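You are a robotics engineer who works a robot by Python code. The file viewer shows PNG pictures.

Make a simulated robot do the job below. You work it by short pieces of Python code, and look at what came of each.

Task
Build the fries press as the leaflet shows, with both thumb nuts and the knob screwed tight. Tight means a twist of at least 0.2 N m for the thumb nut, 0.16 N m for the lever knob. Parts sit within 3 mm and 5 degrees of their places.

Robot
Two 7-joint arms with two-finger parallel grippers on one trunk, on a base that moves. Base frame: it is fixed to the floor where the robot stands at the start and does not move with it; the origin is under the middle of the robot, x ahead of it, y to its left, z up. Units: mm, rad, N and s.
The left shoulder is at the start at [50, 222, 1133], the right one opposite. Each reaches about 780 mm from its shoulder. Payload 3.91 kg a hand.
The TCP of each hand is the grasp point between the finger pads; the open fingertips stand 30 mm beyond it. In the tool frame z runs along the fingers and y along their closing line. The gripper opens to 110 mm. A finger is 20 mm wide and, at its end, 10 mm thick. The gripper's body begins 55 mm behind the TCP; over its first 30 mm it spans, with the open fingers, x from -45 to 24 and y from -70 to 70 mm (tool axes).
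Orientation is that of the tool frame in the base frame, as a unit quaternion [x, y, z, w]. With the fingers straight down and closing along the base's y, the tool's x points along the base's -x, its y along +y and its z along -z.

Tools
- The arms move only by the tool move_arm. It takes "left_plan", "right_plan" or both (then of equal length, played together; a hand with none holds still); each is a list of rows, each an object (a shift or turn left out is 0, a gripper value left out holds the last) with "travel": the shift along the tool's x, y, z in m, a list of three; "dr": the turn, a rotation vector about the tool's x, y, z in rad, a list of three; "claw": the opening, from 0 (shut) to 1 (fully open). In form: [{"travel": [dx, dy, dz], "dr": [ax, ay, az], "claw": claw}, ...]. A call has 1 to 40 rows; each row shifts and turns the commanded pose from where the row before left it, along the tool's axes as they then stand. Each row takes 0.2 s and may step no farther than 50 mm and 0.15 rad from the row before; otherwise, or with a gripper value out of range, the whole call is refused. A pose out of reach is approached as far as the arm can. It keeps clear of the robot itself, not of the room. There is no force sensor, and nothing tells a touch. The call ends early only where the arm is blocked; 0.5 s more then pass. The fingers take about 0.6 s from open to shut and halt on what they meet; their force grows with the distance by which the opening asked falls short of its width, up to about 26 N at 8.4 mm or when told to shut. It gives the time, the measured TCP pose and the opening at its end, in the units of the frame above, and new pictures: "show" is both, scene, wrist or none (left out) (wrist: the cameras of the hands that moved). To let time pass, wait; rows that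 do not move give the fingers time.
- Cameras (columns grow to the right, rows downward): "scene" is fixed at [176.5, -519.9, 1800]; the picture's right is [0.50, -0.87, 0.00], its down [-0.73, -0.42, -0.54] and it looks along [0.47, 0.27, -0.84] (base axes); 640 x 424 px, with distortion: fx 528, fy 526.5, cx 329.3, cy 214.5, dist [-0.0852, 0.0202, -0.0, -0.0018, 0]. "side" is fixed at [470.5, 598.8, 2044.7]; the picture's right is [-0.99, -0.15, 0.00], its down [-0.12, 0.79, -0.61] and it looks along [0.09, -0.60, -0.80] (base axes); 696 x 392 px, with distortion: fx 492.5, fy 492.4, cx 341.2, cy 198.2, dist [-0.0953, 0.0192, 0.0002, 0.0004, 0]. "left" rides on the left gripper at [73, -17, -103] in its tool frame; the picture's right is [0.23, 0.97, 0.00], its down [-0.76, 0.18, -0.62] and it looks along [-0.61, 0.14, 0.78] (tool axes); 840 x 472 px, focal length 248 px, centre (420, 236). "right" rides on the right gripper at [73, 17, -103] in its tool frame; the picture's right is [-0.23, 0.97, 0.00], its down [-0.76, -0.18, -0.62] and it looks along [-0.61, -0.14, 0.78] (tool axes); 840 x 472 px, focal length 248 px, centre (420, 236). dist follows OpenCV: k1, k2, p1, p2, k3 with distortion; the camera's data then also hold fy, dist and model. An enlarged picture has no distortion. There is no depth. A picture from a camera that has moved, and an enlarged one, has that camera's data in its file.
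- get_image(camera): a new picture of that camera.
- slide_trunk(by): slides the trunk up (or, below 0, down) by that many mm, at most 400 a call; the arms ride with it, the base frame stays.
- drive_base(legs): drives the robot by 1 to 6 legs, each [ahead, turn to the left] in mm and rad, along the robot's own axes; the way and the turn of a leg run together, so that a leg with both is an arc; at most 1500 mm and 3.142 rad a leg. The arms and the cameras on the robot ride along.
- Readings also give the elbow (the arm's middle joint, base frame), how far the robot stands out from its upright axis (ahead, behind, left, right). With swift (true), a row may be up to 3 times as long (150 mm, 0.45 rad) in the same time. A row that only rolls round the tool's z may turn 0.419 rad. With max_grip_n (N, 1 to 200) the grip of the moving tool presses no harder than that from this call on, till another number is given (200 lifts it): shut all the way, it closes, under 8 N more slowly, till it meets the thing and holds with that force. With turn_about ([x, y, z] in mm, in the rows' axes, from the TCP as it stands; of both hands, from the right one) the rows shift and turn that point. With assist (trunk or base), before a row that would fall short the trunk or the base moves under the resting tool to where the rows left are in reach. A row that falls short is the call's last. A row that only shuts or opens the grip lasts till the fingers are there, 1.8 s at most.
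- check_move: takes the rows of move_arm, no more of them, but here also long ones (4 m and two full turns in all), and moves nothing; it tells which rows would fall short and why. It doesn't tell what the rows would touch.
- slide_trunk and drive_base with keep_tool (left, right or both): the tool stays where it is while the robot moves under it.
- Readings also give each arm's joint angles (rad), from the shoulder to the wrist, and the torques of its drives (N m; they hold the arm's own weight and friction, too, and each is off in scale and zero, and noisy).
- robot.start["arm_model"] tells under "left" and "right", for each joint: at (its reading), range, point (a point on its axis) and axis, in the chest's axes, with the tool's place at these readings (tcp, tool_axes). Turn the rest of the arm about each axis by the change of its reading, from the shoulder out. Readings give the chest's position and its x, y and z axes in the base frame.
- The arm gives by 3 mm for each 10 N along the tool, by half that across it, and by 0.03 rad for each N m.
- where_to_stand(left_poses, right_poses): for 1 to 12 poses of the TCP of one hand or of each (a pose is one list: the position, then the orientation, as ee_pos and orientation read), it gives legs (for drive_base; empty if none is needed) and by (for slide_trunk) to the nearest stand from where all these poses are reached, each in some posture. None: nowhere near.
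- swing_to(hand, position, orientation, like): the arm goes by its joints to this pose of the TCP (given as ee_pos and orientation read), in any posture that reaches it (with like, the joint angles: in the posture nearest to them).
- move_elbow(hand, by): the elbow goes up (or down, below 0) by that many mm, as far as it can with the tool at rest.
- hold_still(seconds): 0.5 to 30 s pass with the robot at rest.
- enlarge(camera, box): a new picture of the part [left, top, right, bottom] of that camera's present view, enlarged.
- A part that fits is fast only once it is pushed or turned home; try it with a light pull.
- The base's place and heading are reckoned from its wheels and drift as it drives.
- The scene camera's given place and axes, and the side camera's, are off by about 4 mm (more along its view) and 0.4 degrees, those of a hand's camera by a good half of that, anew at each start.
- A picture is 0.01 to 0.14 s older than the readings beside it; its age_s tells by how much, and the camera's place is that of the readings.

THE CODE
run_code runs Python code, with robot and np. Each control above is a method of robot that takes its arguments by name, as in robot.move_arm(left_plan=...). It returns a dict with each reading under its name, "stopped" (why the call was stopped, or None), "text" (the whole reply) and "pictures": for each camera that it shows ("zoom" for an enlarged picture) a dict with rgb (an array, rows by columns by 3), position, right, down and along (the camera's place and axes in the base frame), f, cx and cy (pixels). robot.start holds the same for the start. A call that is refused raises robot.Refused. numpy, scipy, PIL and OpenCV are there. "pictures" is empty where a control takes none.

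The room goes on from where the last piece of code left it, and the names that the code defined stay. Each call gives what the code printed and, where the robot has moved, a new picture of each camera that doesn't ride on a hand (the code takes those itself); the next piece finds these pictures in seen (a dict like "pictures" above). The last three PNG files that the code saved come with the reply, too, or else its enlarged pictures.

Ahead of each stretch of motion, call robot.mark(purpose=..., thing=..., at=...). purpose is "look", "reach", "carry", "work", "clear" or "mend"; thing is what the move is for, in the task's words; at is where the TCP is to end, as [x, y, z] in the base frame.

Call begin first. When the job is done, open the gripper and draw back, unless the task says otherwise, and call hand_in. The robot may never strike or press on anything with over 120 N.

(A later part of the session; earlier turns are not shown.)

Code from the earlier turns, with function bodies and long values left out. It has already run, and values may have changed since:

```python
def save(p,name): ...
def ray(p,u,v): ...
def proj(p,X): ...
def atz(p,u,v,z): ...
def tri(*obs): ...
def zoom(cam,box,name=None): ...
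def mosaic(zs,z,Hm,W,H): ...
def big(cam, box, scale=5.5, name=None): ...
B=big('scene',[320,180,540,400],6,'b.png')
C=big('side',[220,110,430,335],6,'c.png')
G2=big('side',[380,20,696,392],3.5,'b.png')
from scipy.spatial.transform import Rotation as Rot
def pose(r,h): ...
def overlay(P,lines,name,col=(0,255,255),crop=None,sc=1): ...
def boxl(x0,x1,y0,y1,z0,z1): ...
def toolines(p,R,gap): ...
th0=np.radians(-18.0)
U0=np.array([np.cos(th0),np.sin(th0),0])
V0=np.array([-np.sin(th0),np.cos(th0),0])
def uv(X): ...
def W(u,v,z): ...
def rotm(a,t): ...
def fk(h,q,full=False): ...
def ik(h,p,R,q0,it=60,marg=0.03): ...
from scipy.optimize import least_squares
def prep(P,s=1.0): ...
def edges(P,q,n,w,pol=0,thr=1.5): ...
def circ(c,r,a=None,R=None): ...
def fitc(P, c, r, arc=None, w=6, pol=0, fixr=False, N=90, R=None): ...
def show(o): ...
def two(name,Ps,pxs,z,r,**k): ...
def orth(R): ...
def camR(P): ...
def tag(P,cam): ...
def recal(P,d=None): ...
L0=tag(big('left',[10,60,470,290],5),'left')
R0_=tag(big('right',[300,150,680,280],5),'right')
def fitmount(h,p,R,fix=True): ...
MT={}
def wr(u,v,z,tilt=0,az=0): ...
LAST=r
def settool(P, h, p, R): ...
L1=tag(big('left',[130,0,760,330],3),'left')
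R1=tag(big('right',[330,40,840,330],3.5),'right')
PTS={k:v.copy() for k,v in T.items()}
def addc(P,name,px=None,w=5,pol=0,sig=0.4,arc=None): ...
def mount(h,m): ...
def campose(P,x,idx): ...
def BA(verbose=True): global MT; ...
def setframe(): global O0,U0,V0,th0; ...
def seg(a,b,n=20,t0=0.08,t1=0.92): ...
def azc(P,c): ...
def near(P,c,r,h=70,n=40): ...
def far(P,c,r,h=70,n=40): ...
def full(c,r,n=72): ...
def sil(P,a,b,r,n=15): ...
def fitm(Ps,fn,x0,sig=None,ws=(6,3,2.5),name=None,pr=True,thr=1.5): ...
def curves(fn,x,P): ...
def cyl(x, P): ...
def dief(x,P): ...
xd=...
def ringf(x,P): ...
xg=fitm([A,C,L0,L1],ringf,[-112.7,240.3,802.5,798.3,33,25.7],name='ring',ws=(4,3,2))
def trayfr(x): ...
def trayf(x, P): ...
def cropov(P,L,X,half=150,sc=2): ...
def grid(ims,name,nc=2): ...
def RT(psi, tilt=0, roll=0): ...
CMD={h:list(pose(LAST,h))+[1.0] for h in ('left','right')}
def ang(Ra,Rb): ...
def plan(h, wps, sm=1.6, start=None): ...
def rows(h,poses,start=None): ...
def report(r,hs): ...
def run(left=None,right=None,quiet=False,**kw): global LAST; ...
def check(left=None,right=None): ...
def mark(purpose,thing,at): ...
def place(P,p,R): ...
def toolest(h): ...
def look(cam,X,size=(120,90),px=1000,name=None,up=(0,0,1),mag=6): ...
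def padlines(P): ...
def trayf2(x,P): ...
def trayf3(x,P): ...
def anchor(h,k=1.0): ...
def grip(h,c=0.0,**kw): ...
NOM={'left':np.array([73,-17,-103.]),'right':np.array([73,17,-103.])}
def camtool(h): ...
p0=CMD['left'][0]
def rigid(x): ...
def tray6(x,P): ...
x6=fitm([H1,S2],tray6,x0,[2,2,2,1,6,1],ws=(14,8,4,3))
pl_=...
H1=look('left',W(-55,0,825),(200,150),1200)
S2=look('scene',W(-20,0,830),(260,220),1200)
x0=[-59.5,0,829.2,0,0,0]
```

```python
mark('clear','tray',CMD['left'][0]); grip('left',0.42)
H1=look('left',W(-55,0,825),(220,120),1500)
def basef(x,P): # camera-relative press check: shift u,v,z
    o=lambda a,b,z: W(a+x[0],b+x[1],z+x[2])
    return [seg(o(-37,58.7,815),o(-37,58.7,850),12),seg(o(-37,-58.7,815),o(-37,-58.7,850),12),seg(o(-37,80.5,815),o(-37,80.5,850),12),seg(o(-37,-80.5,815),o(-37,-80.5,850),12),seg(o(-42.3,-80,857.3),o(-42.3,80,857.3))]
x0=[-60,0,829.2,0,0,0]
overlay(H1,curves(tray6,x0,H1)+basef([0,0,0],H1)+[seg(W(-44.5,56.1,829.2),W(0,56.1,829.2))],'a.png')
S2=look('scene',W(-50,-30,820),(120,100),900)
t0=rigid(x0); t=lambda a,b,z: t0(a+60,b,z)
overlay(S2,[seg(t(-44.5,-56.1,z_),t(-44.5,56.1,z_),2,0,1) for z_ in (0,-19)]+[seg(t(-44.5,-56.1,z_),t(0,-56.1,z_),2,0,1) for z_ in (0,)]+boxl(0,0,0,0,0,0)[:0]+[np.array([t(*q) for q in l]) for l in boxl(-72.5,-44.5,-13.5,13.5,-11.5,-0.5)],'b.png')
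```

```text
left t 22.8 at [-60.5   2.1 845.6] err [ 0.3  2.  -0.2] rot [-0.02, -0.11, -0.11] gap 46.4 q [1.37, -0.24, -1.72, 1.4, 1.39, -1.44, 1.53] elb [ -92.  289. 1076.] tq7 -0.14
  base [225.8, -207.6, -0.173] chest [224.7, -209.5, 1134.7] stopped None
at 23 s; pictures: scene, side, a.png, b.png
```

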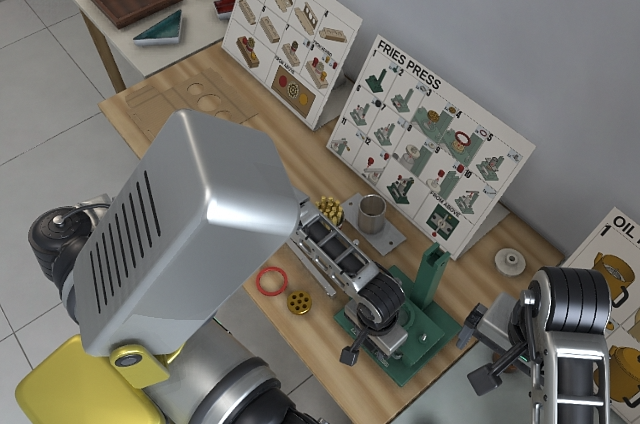

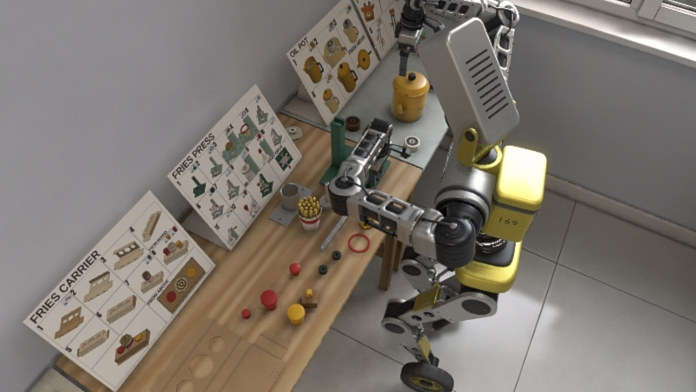

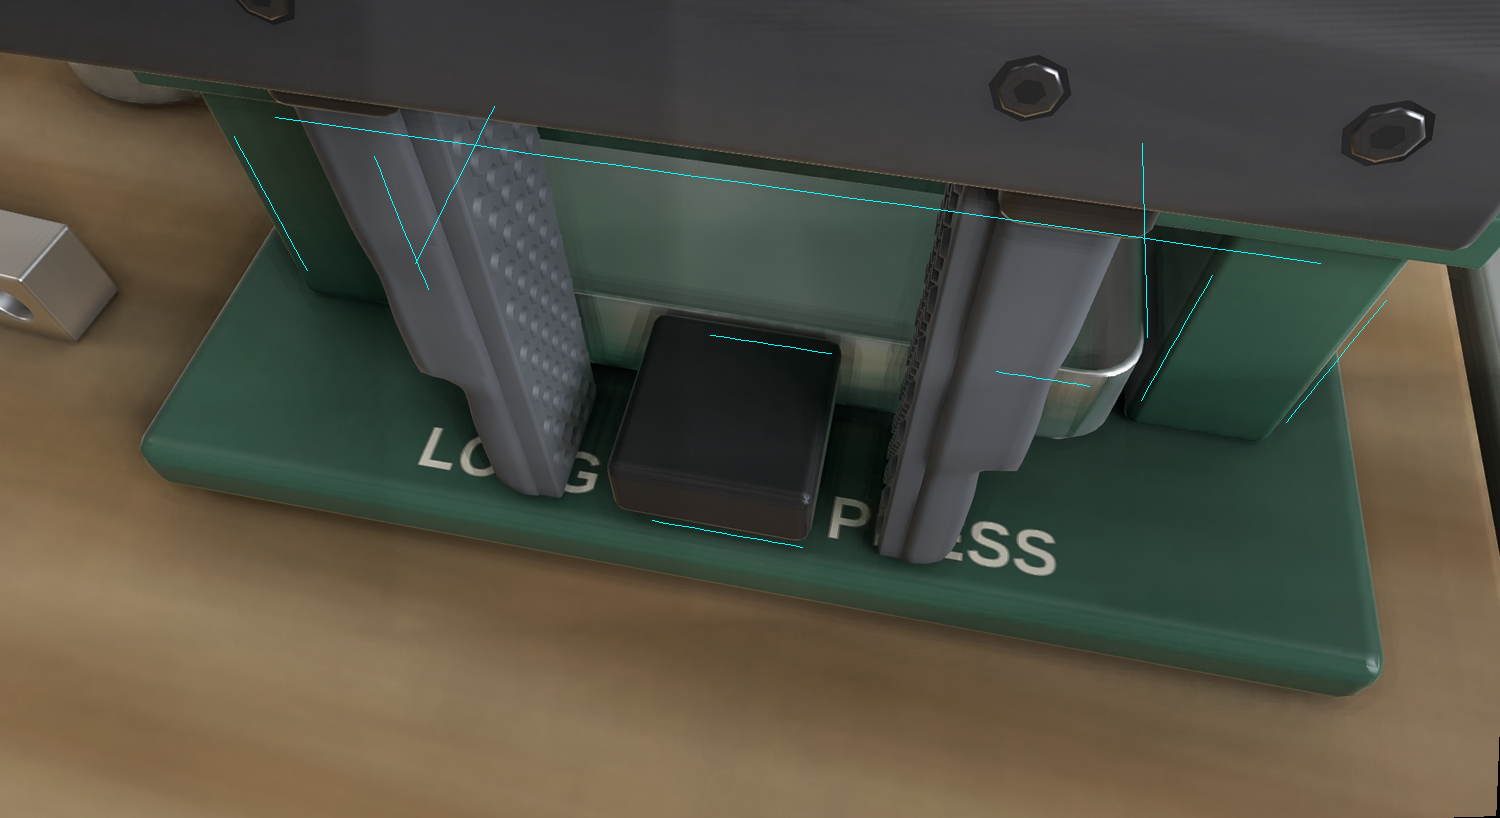

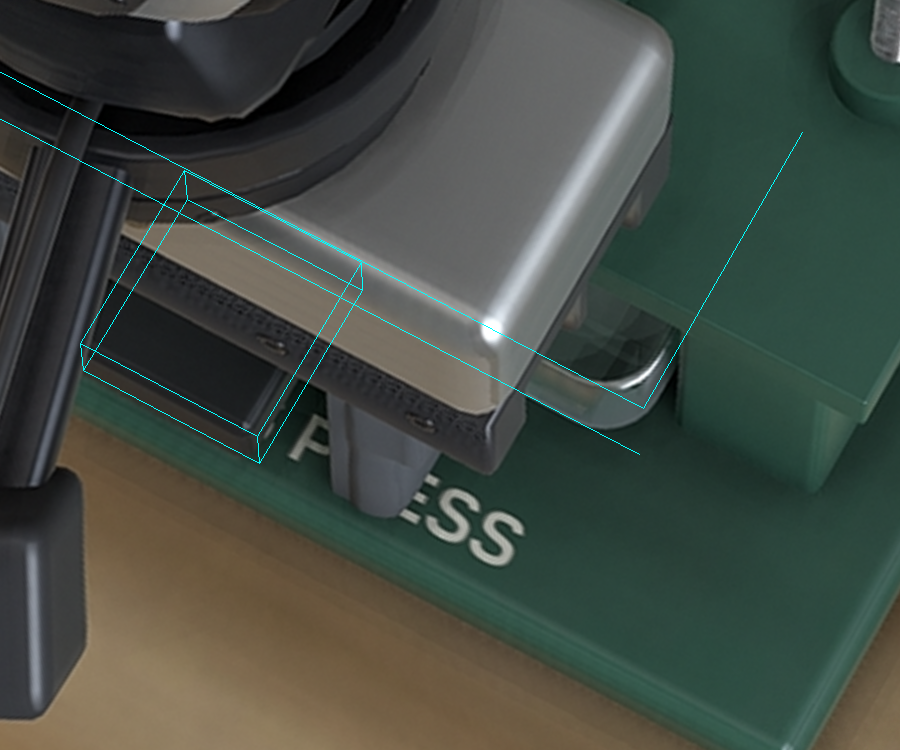

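```python
tg=W(xd[0],xd[1],834.3)
pl_=plan('left',[(CMD['left'][0]+[0,0,30],None,None,22),(tg+[0,0,34],RT(4.9),0.58,42),(tg+[0,0,20],None,None,18)],sm=1.5)
print([ (uv(a).round().tolist()) for a,b,c in pl_])
mark('reach','die',tg); run(left=pl_); print(uv(camtool('left')))
H1=look('left',W(-103,185,810),(190,120),1500)
overlay(H1,curves(dief,xd,H1)+curves(ringf,xg,H1)+padlines(H1),'a.png')
```

```text
[[-61.0, 0.0, 853.0], [-62.0, 5.0, 869.0], [-69.0, 31.0, 874.0], [-79.0, 70.0, 873.0], [-88.0, 108.0, 871.0], [-98.0, 145.0, 868.0], [-102.0, 163.0, 860.0], [-103.0, 164.0, 854.0]]
left t 25.0 at [-101.6  165.6  853.4] err [ 1.   2.  -0.9] rot [-0.23, 0.02, -0.03] gap 63.1 q [1.42, 0.32, -1.75, 2.05, 1.34, -1.43, 1.71] elb [-105.  450. 1087.] tq7 -0.01
  base [225.7, -207.6, -0.173] chest [225.6, -210.0, 1132.9] stopped None
[-100.4  166.3  853.4]
at 25 s; pictures: scene, side, a.png
```

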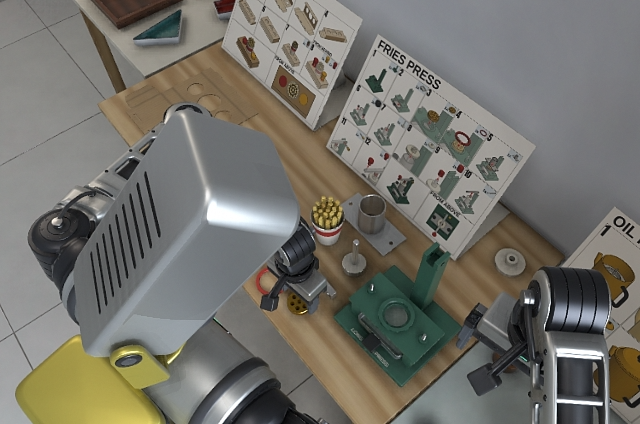

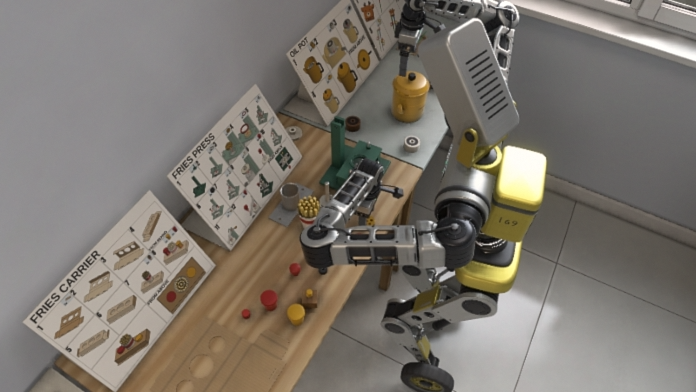

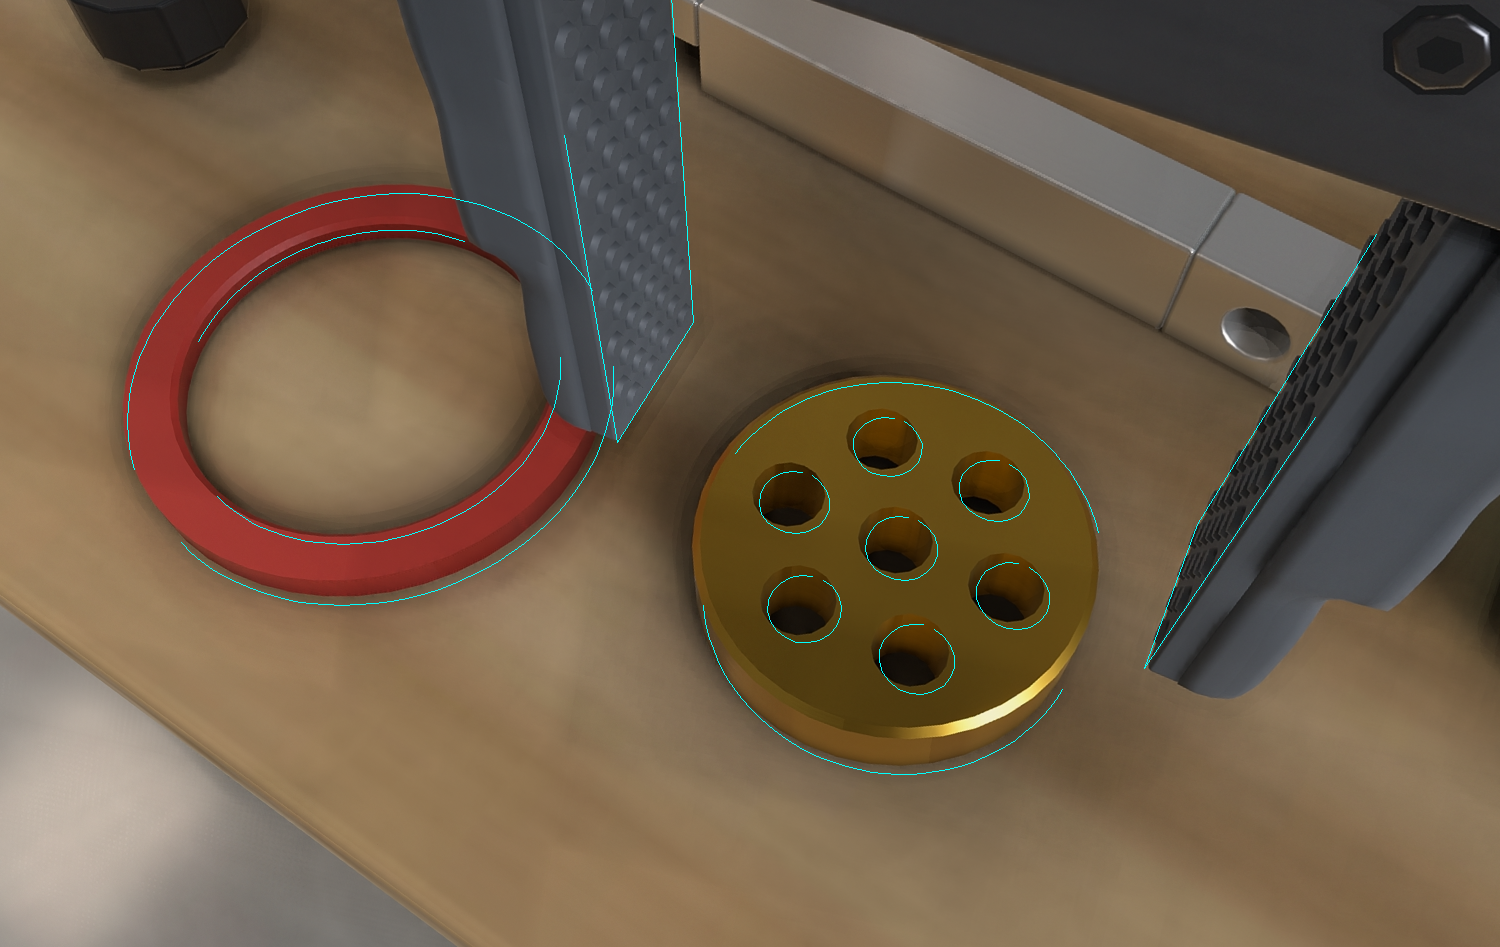

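```python
STAT=[]
def locate(Ps,fn,ws=(14,7,4,3),sr=0.0015,st=1.5,pr=True):
    # fits the hand's pose so that known curves fn(P) lie on the picture's edges
    if isinstance(Ps,dict): Ps=[Ps]
    h=Ps[0]['cam']; tp,tR=Ps[0].get('tool0',Ps[0]['tool']); x=np.zeros(6); sig=np.array([st]*3+[sr]*3)
    def put(x,P):
        R=Rot.from_rotvec(x[3:]).as_matrix()@tR; p=tp+x[:3]; P['tool']=(p,R); place(P,p+R@MT[h][0],R@MT[h][1])
    for P in Ps: P['tool0']=(tp,tR)
    for w in ws:
        D=[]
        for P in Ps:
            put(x,P)
            for cv in fn(P):
                pol=0
                if isinstance(cv,tuple): cv,pol=cv
                q=proj(P,cv); t=np.gradient(q,axis=0); n=np.stack([t[:,1],-t[:,0]],-1); n/=np.linalg.norm(n,axis=1)[:,None]
                e,ok,b=edges(P,q,n,w,pol); D.append((cv,e,n,ok,P))
        def f(y):
            for P in Ps: put(y,P)
            return np.concatenate([((proj(P,cv)-e)*n).sum(1)[ok] for cv,e,n,ok,P in D]+[y/sig*3])
        s=least_squares(f,x,loss='cauchy',f_scale=max(1.0,w/5),x_scale=sig); x=s.x
    for P in Ps: put(x,P)
    k=0;stt=[]
    for cv,e,n,ok,P in D:
        rr=s.fun[k:k+ok.sum()];k+=ok.sum(); stt.append(f"{(np.abs(rr)<1.5).sum()}/{len(ok)}")
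    P=Ps[0]; p,R=P['tool']; d=lambda a: np.array([a@U0,a@V0,a[2]])
    ct=P['rep'][0]-tR@NOM[h]
    if pr: print('true',uv(p),'-read',d(p-tp),'-cam',d(p-ct),'-cmd',d(p-P['cmd'][0]),'rot',np.round(np.degrees(x[3:]),2).tolist(),' '.join(stt))
    STAT.append((h,p,R,tp,tR,ct,P['cmd'])); return p,R
locate(H1,lambda P: dief(xd,P)+ringf(xg,P))
overlay(H1,curves(dief,xd,H1)+curves(ringf,xg,H1)+padlines(H1),'a.png')
S2=look('scene',W(-10,0,840),(260,220),1200)
def tray7(x,P):
    t0=rigid([x[0],x[1],829.2,x[2],0,0]); t=lambda a,b,z: t0(a+60,b,z); a,b=44.5,56.1
    return [seg(t(-a,-b,0),t(-a,-16,0),12,.2,.95),seg(t(-a,b,0),t(-a,16,0),12,.2,.95),seg(t(-72.5,-13.5,-11.5),t(-72.5,13.5,-11.5),12),seg(t(-72.5,13.5,-0.7),t(-46,13.5,-0.7),12),seg(t(-72.5,-13.5,-11),t(-46,-13.5,-11),12)]
x7=fitm([S2],tray7,[-60,0,0],[3,3,2],name='tray')
overlay(S2,curves(tray7,x7,S2)+[circ(PTS['seat'],34)],'b.png')
```

```text
true [-102.   164.3  853.1] -read [-0.5 -1.3 -0.3] -cam [-1.6 -1.9 -0.3] -cmd [ 0.5  0.8 -1.2] rot [0.06, -0.01, 0.09] 34/40 37/40 20/20 20/20 20/20 20/20 20/20 19/20 20/20 7/40 29/40 25/40 40/40
tray [-59.91, 0.92, -0.34] 12/12 12/12 0/12 12/12 3/12
at 25 s; pictures: a.png, b.png
```

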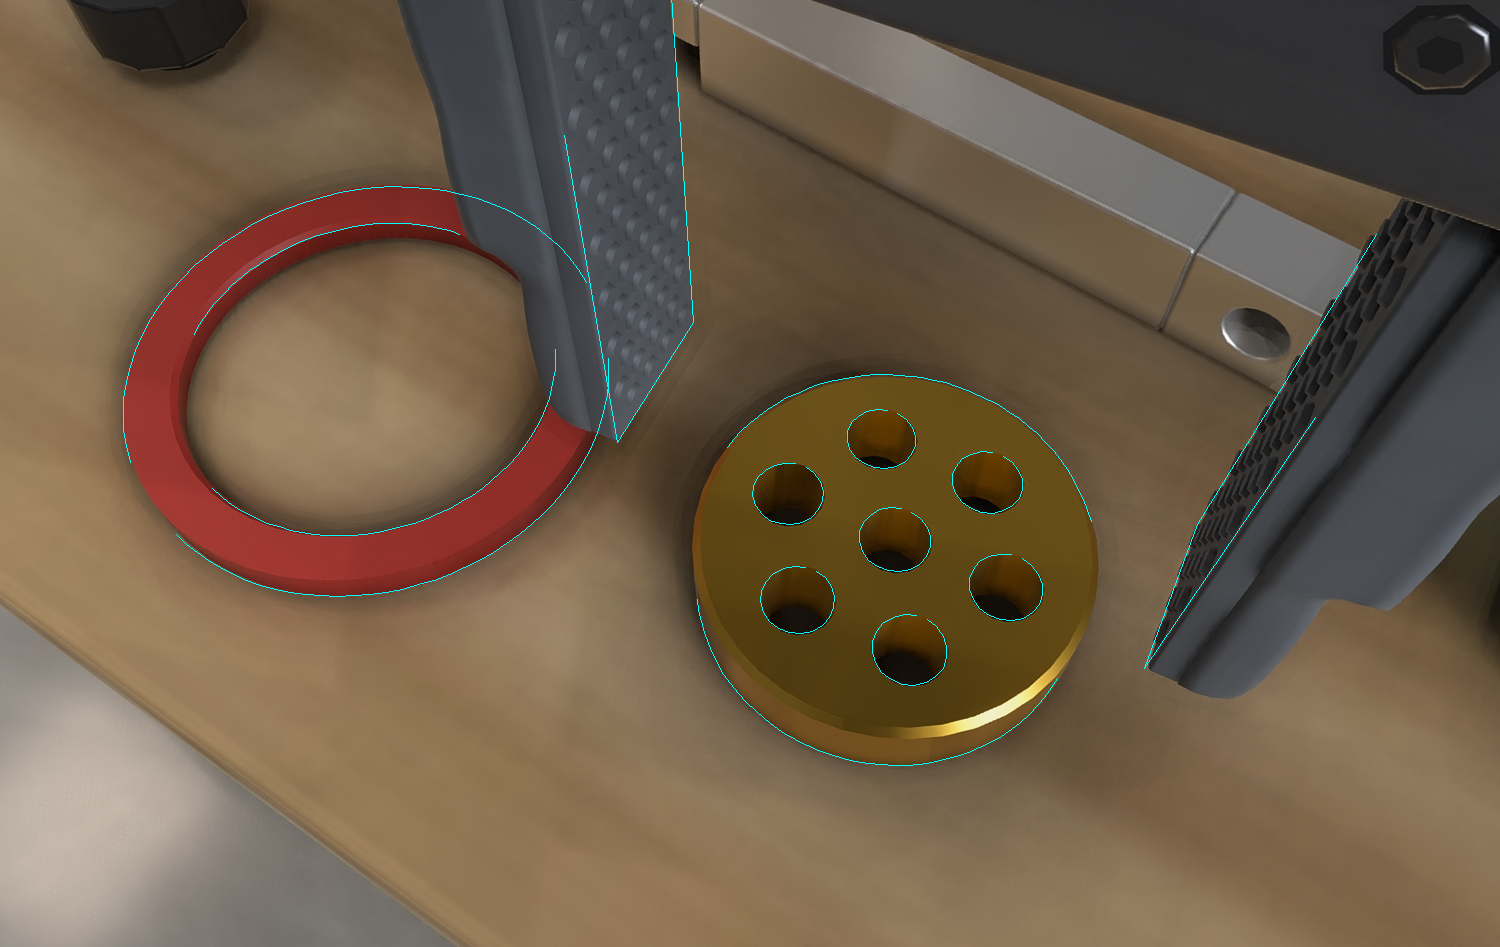

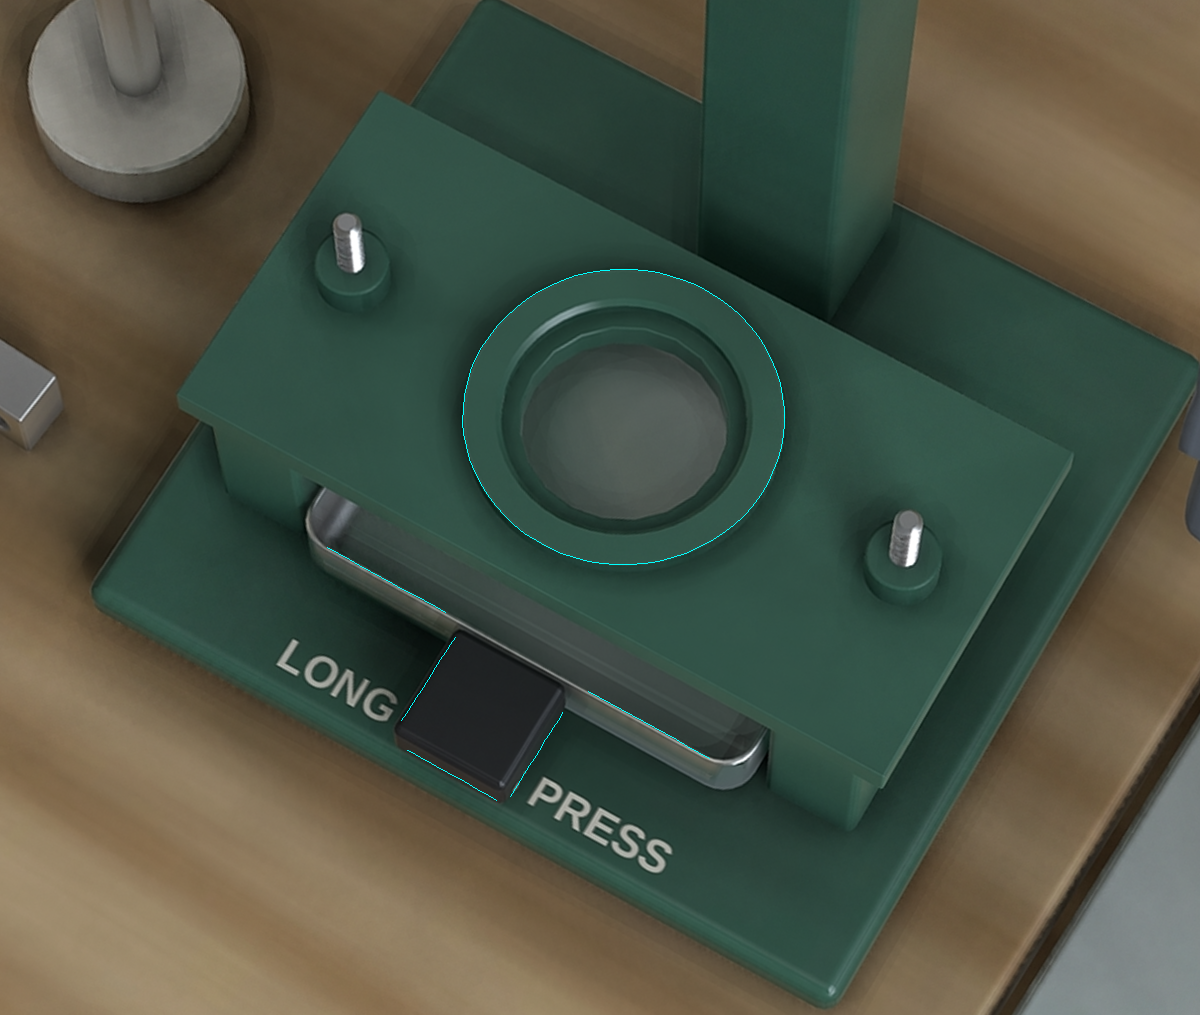

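```python
def fix(P,k=1.0):
    h=P['cam']; CMD[h][0]=CMD[h][0]+k*(P['tool'][0]-P['cmd'][0])
fix(H1)
run(left=plan('left',[(tg,None,None,12)],sm=1.0))
H1=look('left',W(-103,185,810),(190,120),1500)
p,R=locate(H1,lambda P: dief(xd,P)+ringf(xg,P)[1:])
if abs(p[2]-834.3)<1.2:
    grip('left')
    H2=look('left',W(-103,185,810),(190,120),1500)
    p,R=locate(H2,lambda P: ringf(xg,P)[1:],ws=(8,4,3))
    x=fitm([H2],lambda x,P: dief(np.r_[x[:3],x[2]-11.56,xd[4:6],x[3]],P),[*xd[:3],xd[6]],name='die')
    overlay(H2,curves(dief,np.r_[x[:3],x[2]-11.56,xd[4:6],x[3]],H2)+curves(ringf,xg,H2)+padlines(H2),'a.png')
```

```text
left t 25.9 at [-102.   163.9  835.6] err [0.6 0.3 1.3] rot [-0.23, 0.02, -0.03] gap 63.1 q [1.4, 0.31, -1.79, 2.02, 1.3, -1.4, 1.71] elb [-109.  449. 1080.] tq7 -0.04
  base [225.7, -207.6, -0.173] chest [225.6, -210.0, 1133.3] stopped None
true [-102.7  163.5  835.2] -read [-0.7 -0.4 -0.4] -cam [-1.1 -0.4  0.3] -cmd [-0.1 -0.   0.9] rot [0.08, -0.02, 0.11] 39/40 39/40 20/20 20/20 20/20 20/20 19/20 19/20 20/20 29/40 24/40 40/40
left t 26.9 at [-102.1  163.9  835.7] err [0.5 0.3 1.4] rot [-0.23, 0.02, -0.03] gap 49.3 q [1.4, 0.31, -1.79, 2.02, 1.3, -1.4, 1.71] elb [-109.  449. 1080.] tq7 -0.05
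  base [225.7, -207.6, -0.173] chest [225.6, -210.0, 1133.3] stopped None
true [-103.   163.3  835.6] -read [-0.9 -0.6 -0.1] -cam [-1.3 -0.6  0.7] -cmd [-0.4 -0.3  1.3] rot [0.0, 0.01, 0.0] 33/40 34/40 40/40
die [-102.83, 163.29, 810.7, -25.09] 30/40 38/40 17/20 19/20 19/20 19/20 16/20 15/20 17/20
at 27 s; pictures: scene, side, a.png
```

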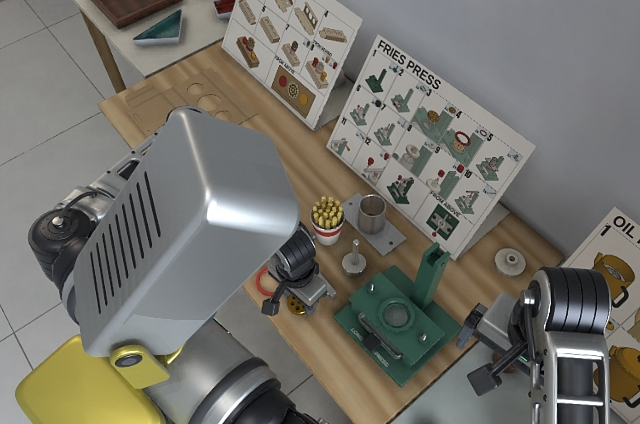

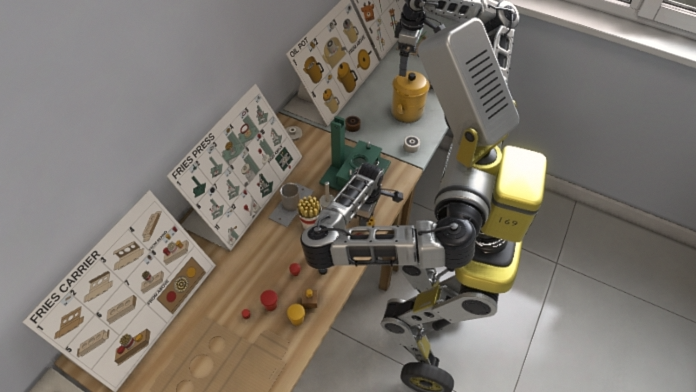

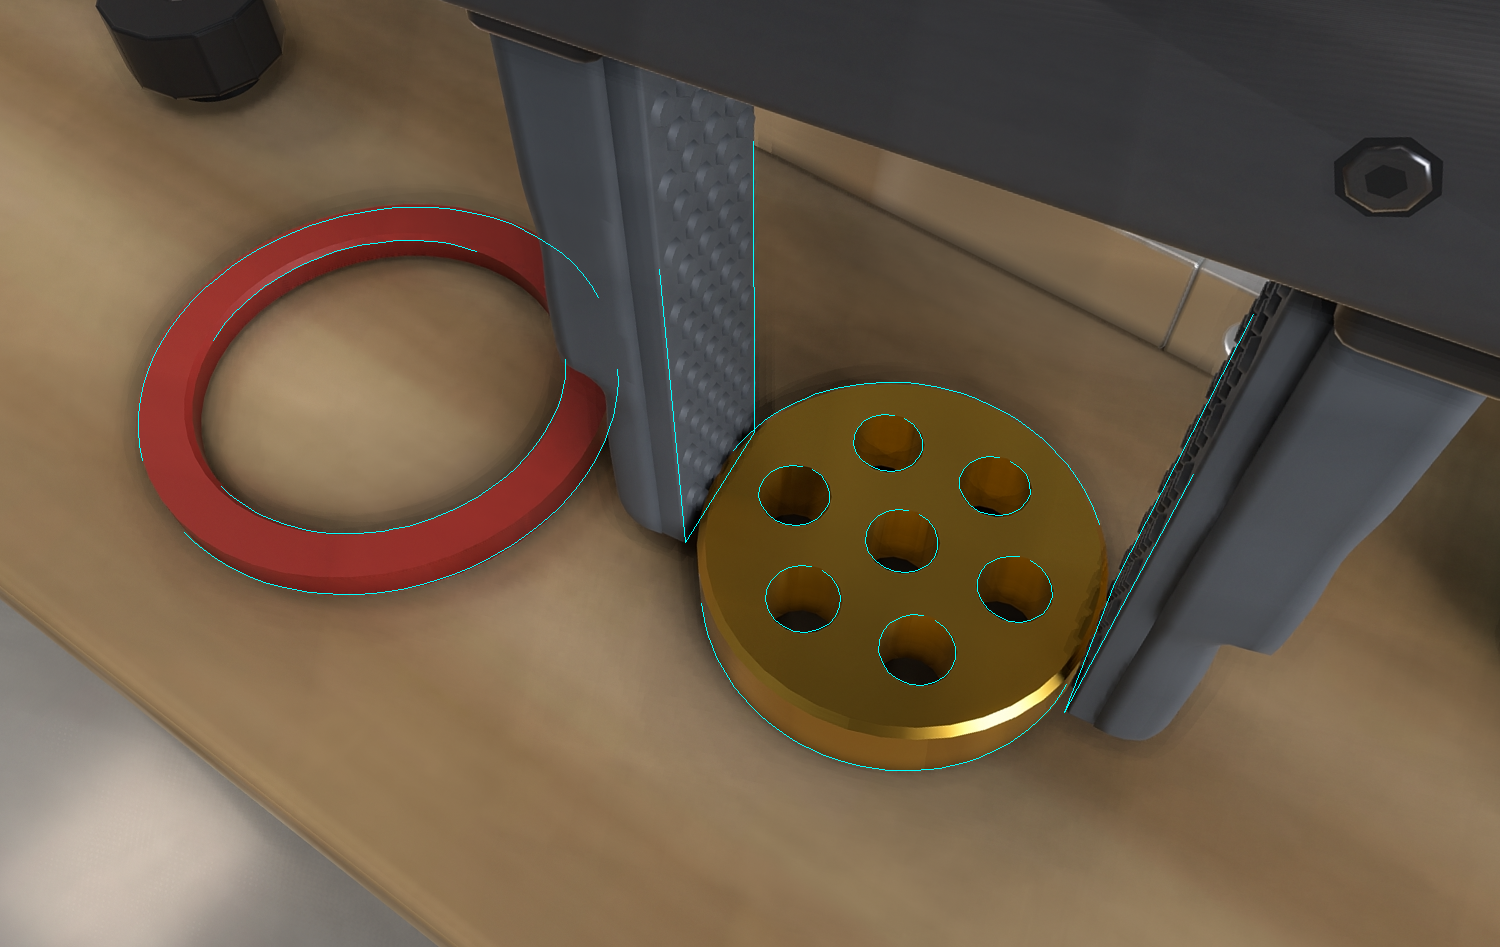

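```python
S1=look('scene',H2['tool'][0]+[0,0,110],(300,300),1000)
S3=look('side',pose(LAST,'left')[0]+[0,0,110],(300,300),1000)
p,R=H2['tool']
L=[l@R.T+p for l in boxl(-45,-24,-20,20,-110,-60)+boxl(72,100,-32,-4,-128,-98)]
overlay(S1,L,'a.png'); overlay(S3,L,'b.png')
G2['pre']=True; G2['pN']=C['pN'];G2['RN']=C['RN']; place(G2,C['p0'],C['R0'])
p,R=R0_['p0']-R0_['R0']@MT['right'][1].T@MT['right'][0], R0_['R0']@MT['right'][1].T
L=[l@R.T+p for l in boxl(-45,-24,-20,20,-110,-60)+boxl(72,100,4,32,-128,-98)]
overlay(G2,L,'c.png',crop=[200,60,520,470],sc=3)
```

```text
at 27 s; pictures: a.png, b.png, c.png
```

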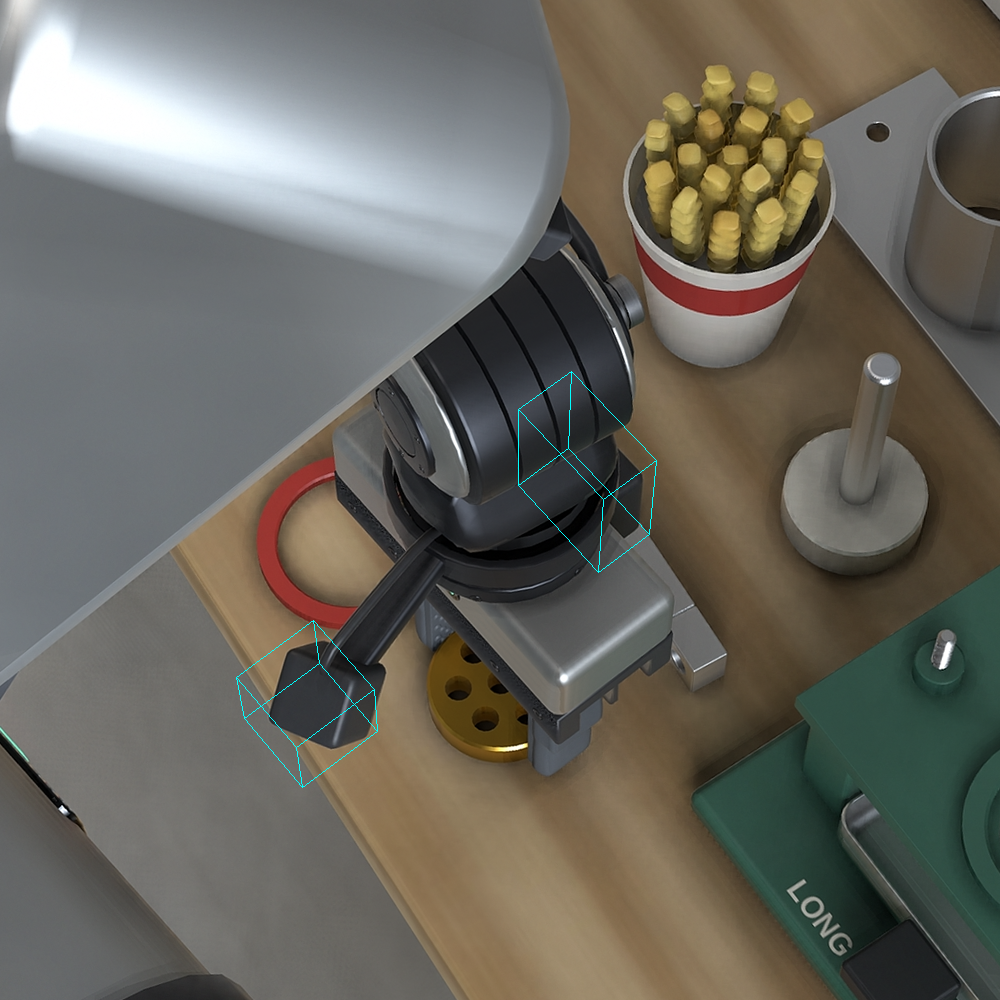

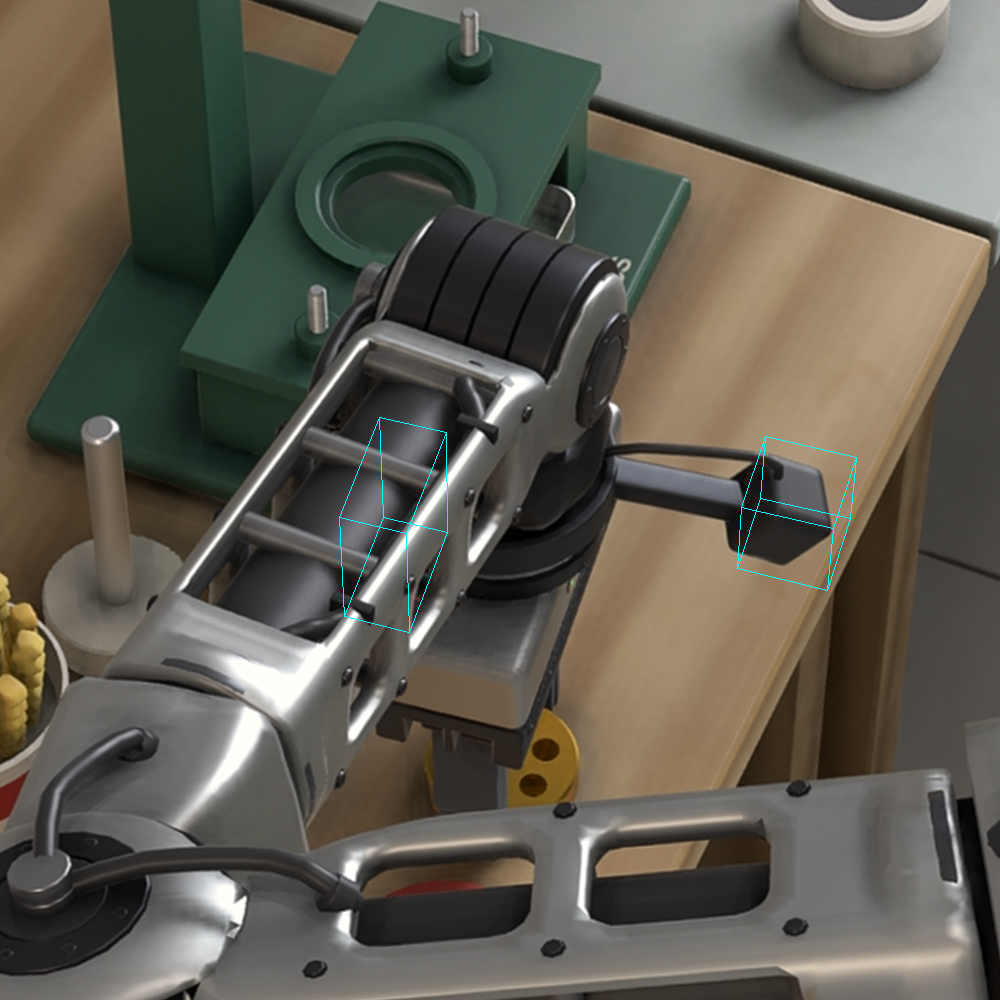

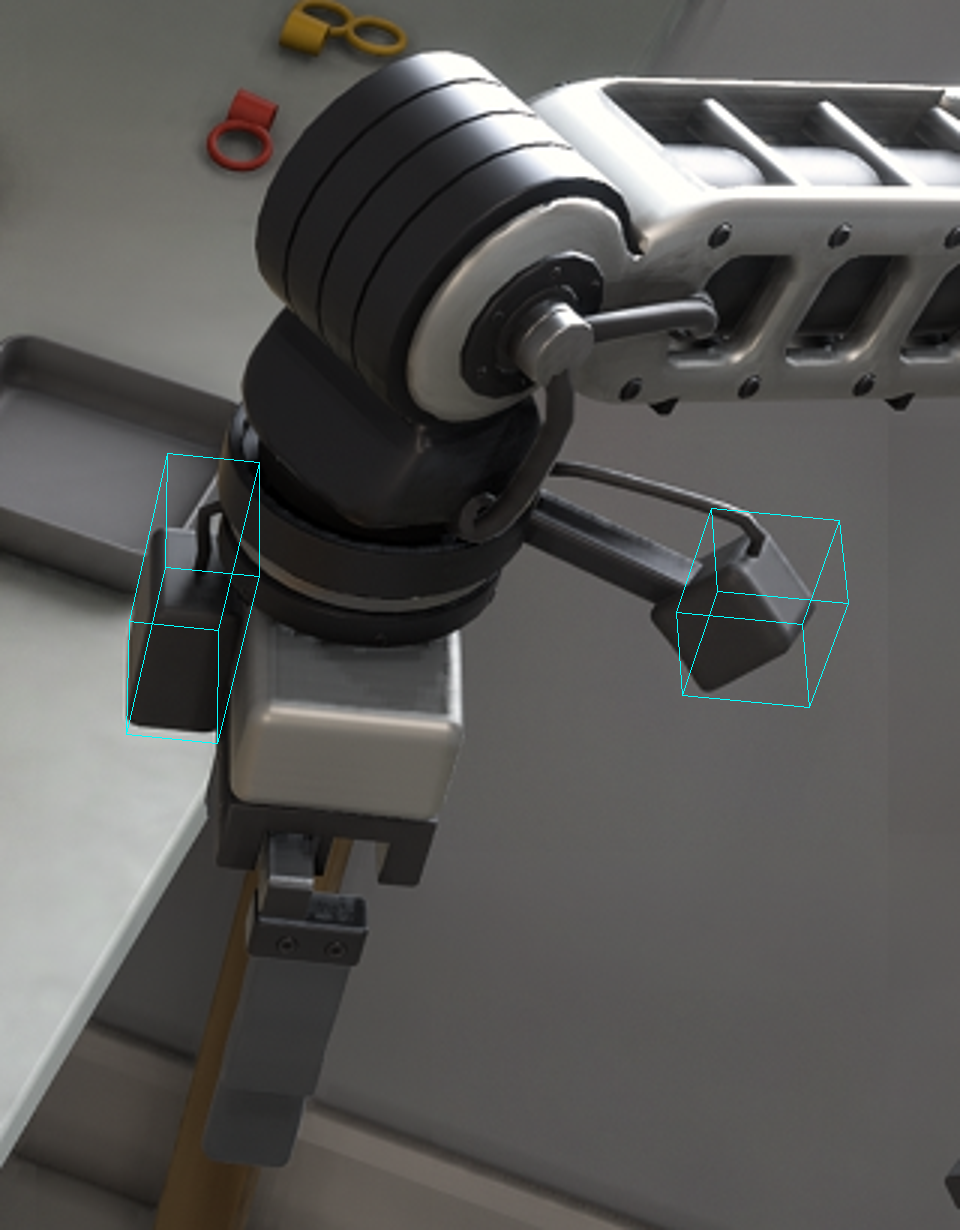

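```python
fix(H2,0.5)
p0=CMD['left'][0]
pl_=plan('left',[(p0+[0,0,45],None,None,25),(W(-85,125,948),RT(0),None,40),(W(-2,3,945),None,None,40),(W(0,0,920),None,None,16)],sm=1.8)
print([ (uv(a).round().tolist()) for a,b,c in pl_])
mark('carry','die',W(0,0,902)); run(left=pl_)
H1=look('left',W(-5,0,872),(210,130),1600)
def deckf(P):
    return [seg(W(-42.3,-86,865.3),W(-42.3,86,865.3),30),seg(W(-42.3,86,865.3),W(41.5,86,865.3),15),seg(W(-42.3,-86,865.3),W(41.5,-86,865.3),15)]
def seatf(P): return [near(P,W(0,0,870.4),34,100,60)]
overlay(H1,deckf(H1)+seatf(H1)+[circ(W(0,s*67,874.4),8) for s in (1,-1)]+padlines(H1),'a.png')
```

```text
[[-103.0, 163.0, 842.0], [-103.0, 163.0, 862.0], [-99.0, 156.0, 890.0], [-91.0, 139.0, 922.0], [-78.0, 115.0, 943.0], [-57.0, 84.0, 947.0], [-35.0, 52.0, 946.0], [-14.0, 21.0, 945.0], [-3.0, 4.0, 936.0], [-0.0, 1.0, 925.0], [0.0, 0.0, 920.0]]
left t 29.4 at [  1.    0.2 920.8] err [1.  0.2 0.8] rot [-0.23, 0.03, -0.22] gap 49.3 q [1.52, -0.28, -1.6, 1.18, 1.53, -1.54, 1.33] elb [ -89.  273. 1122.] tq7 -0.03
  base [225.7, -207.6, -0.173] chest [225.6, -209.1, 1134.0] stopped None
at 29 s; pictures: scene, side, a.png
```

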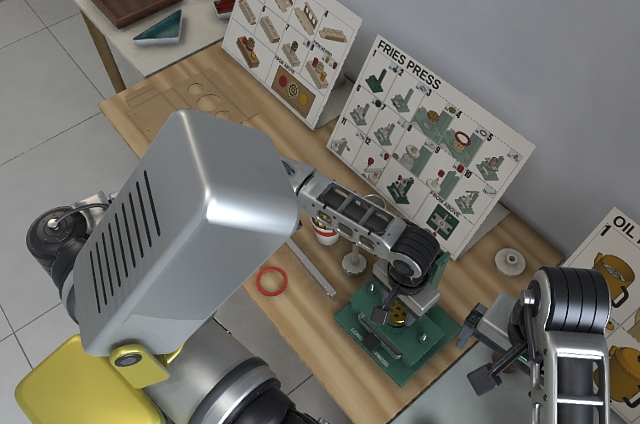

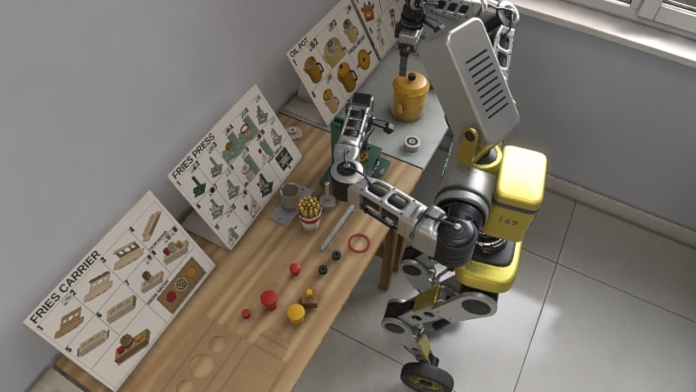

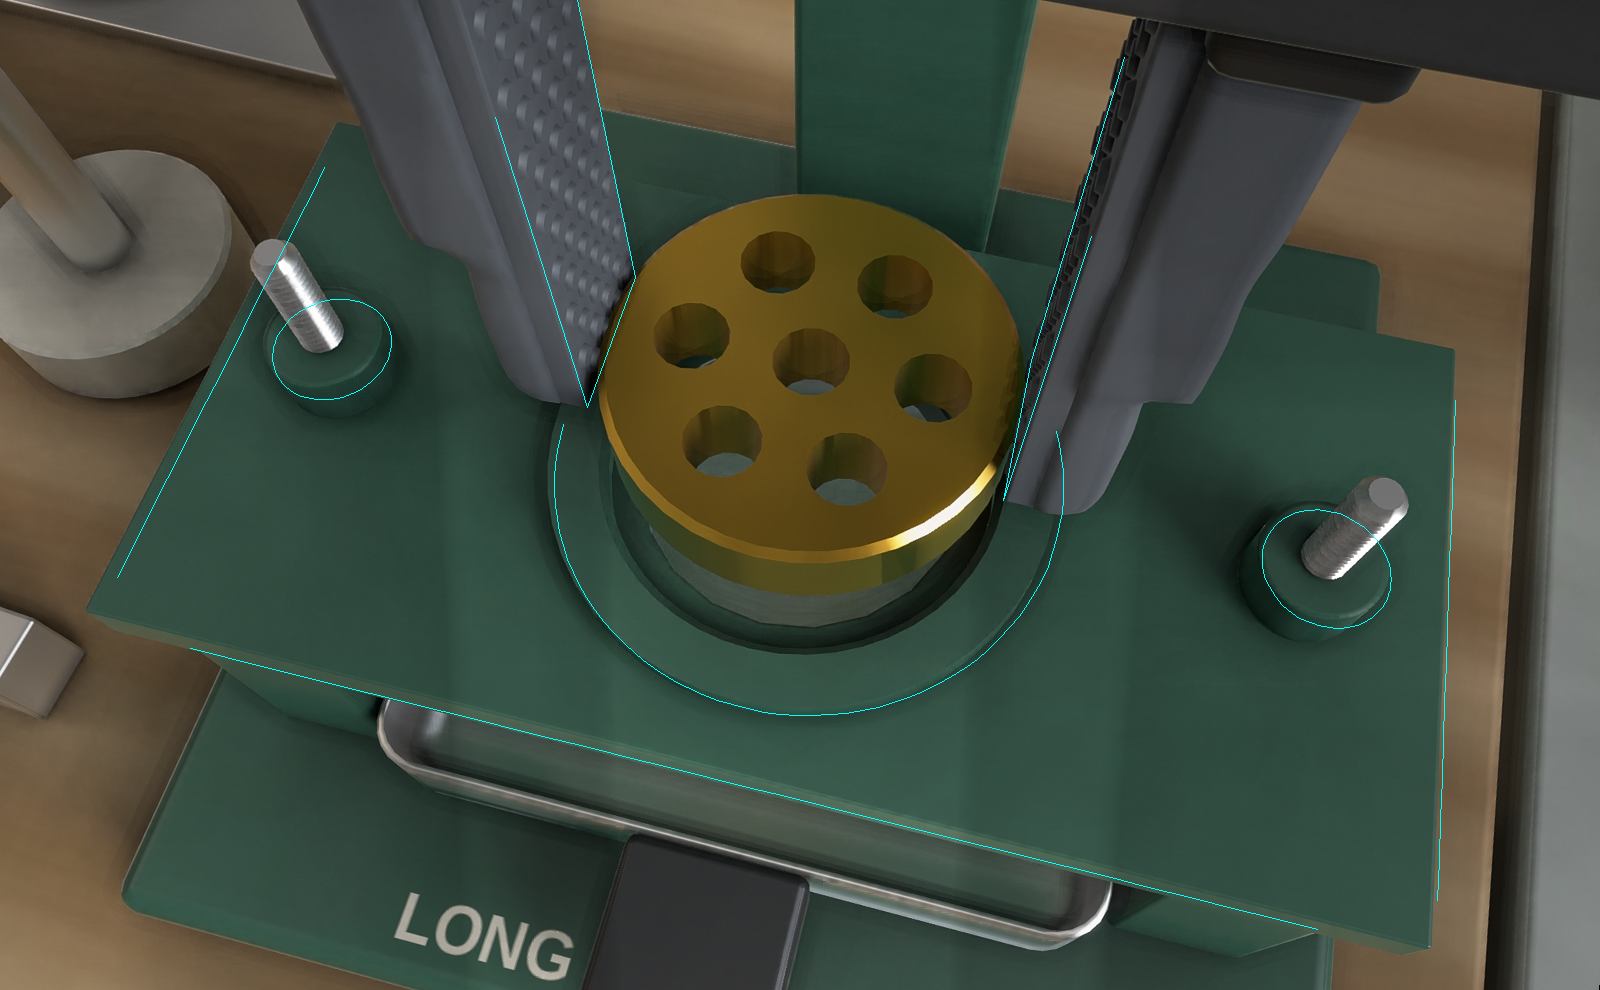

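```python
def deckm(x,P): # u0,v0,yaw,a,b,z,thick
    c,s=np.cos(np.radians(x[2])),np.sin(np.radians(x[2])); t=lambda a,b,z: W(x[0]+a*c-b*s,x[1]+a*s+b*c,z); a,b,z,th=x[3:7]; cp=uv(P['position']); L=[]
    zz=lambda seen: z-th if seen else z
    L.append(seg(t(-a,-b,zz(cp[0]<-a)),t(-a,b,zz(cp[0]<-a)),40,.03,.97))
    L.append(seg(t(a,-b,zz(cp[0]>a)),t(a,b,zz(cp[0]>a)),40,.03,.97))
    L.append(seg(t(-a,b,zz(cp[1]>b)),t(a,b,zz(cp[1]>b)),25))
    L.append(seg(t(-a,-b,zz(cp[1]<-b)),t(a,-b,zz(cp[1]<-b)),25))
    return L
VIEWS=[B,C,L1,R1,R0_,L0]
xk=fitm(VIEWS,deckm,[0,0,0,42,86,865.3,8],name='deck')
def studm(x,P): # u,v,ztop,r,boss z, boss r
    return sil(P,W(x[0],x[1],x[4]+2),W(x[0],x[1],x[2]-2),x[3],12)+[far(P,W(x[0],x[1],x[2]),x[3]-0.9,45,10),near(P,W(x[0],x[1],x[4]),x[3],60,10),full(W(x[0],x[1],x[4]),x[5],40)]
xsL=fitm(VIEWS,studm,[0,67,893.5,3,874.4,8.8],name='studL',ws=(4,3,2.5)); xsR=fitm(VIEWS,studm,[0,-67,893.5,3,874.4,8.8],name='studR',ws=(4,3,2.5))
def pressf(P): return deckm(xk,P)+studm(xsL,P)[:4]+studm(xsR,P)[:4]
locate(H1,lambda P: pressf(P)+seatf(P))
dpar=lambda x: np.r_[x[:3],x[2]-11.56,xd[4:6],x[3]]
x=fitm([H1],lambda x,P: dief(dpar(x),P),[*uv(H1['tool'][0]-[0,0,25]),-30],[3,3,3,3],ws=(10,5,3),name='die')
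o=fitc(H1,W(0,0,870.4),34,arc=(np.degrees(th0)+80,np.degrees(th0)+280),fixr=True); print(uv(o['c']),show(o))
overlay(H1,pressf(H1)+seatf(H1)+dief(dpar(x),H1),'a.png')
```

```text
deck [0.02, -0.03, -0.07, 42.0, 85.98, 866.06, 7.5] 30/40 40/40 25/25 25/25 32/40 40/40 25/25 24/25 27/40 40/40 25/25 16/25 38/40 32/40 23/25 25/25 40/40 40/40 25/25 25/25 40/40 40/40 25/25 24/25
studL [-0.03, 66.99, 894.47, 2.91, 875.55, 7.97] 3/12 12/12 9/10 10/10 24/40 12/12 1/12 10/10 10/10 33/40 12/12 12/12 9/10 10/10 30/40 11/12 12/12 10/10 10/10 21/40 11/12 12/12 10/10 10/10 23/40 12/12 12/12 10/10 10/10 30/40
studR [-0.14, -67.04, 894.52, 2.94, 875.81, 7.97] 12/12 12/12 10/10 10/10 20/40 7/12 3/12 10/10 10/10 31/40 12/12 12/12 10/10 6/10 24/40 4/12 12/12 10/10 10/10 17/40 12/12 12/12 10/10 10/10 21/40 12/12 11/12 10/10 10/10 20/40
true [  0.5  -0.9 920. ] -read [-0.6 -1.1 -0.8] -cam [-0.9 -2.2 -0. ] -cmd [ 0.5 -0.9  0. ] rot [-0.03, 0.01, 0.1] 35/40 15/40 23/25 25/25 12/12 12/12 10/10 10/10 12/12 11/12 10/10 10/10 42/60
die [0.56, -0.9, 895.23, -30.07] 33/40 34/40 18/20 18/20 20/20 18/20 17/20 16/20 15/20
[ -0.    0.  870.4] c=[571.85, -436.09, 870.4] r=34.00 rms=0.28 sh=0.66
at 29 s; pictures: a.png
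```

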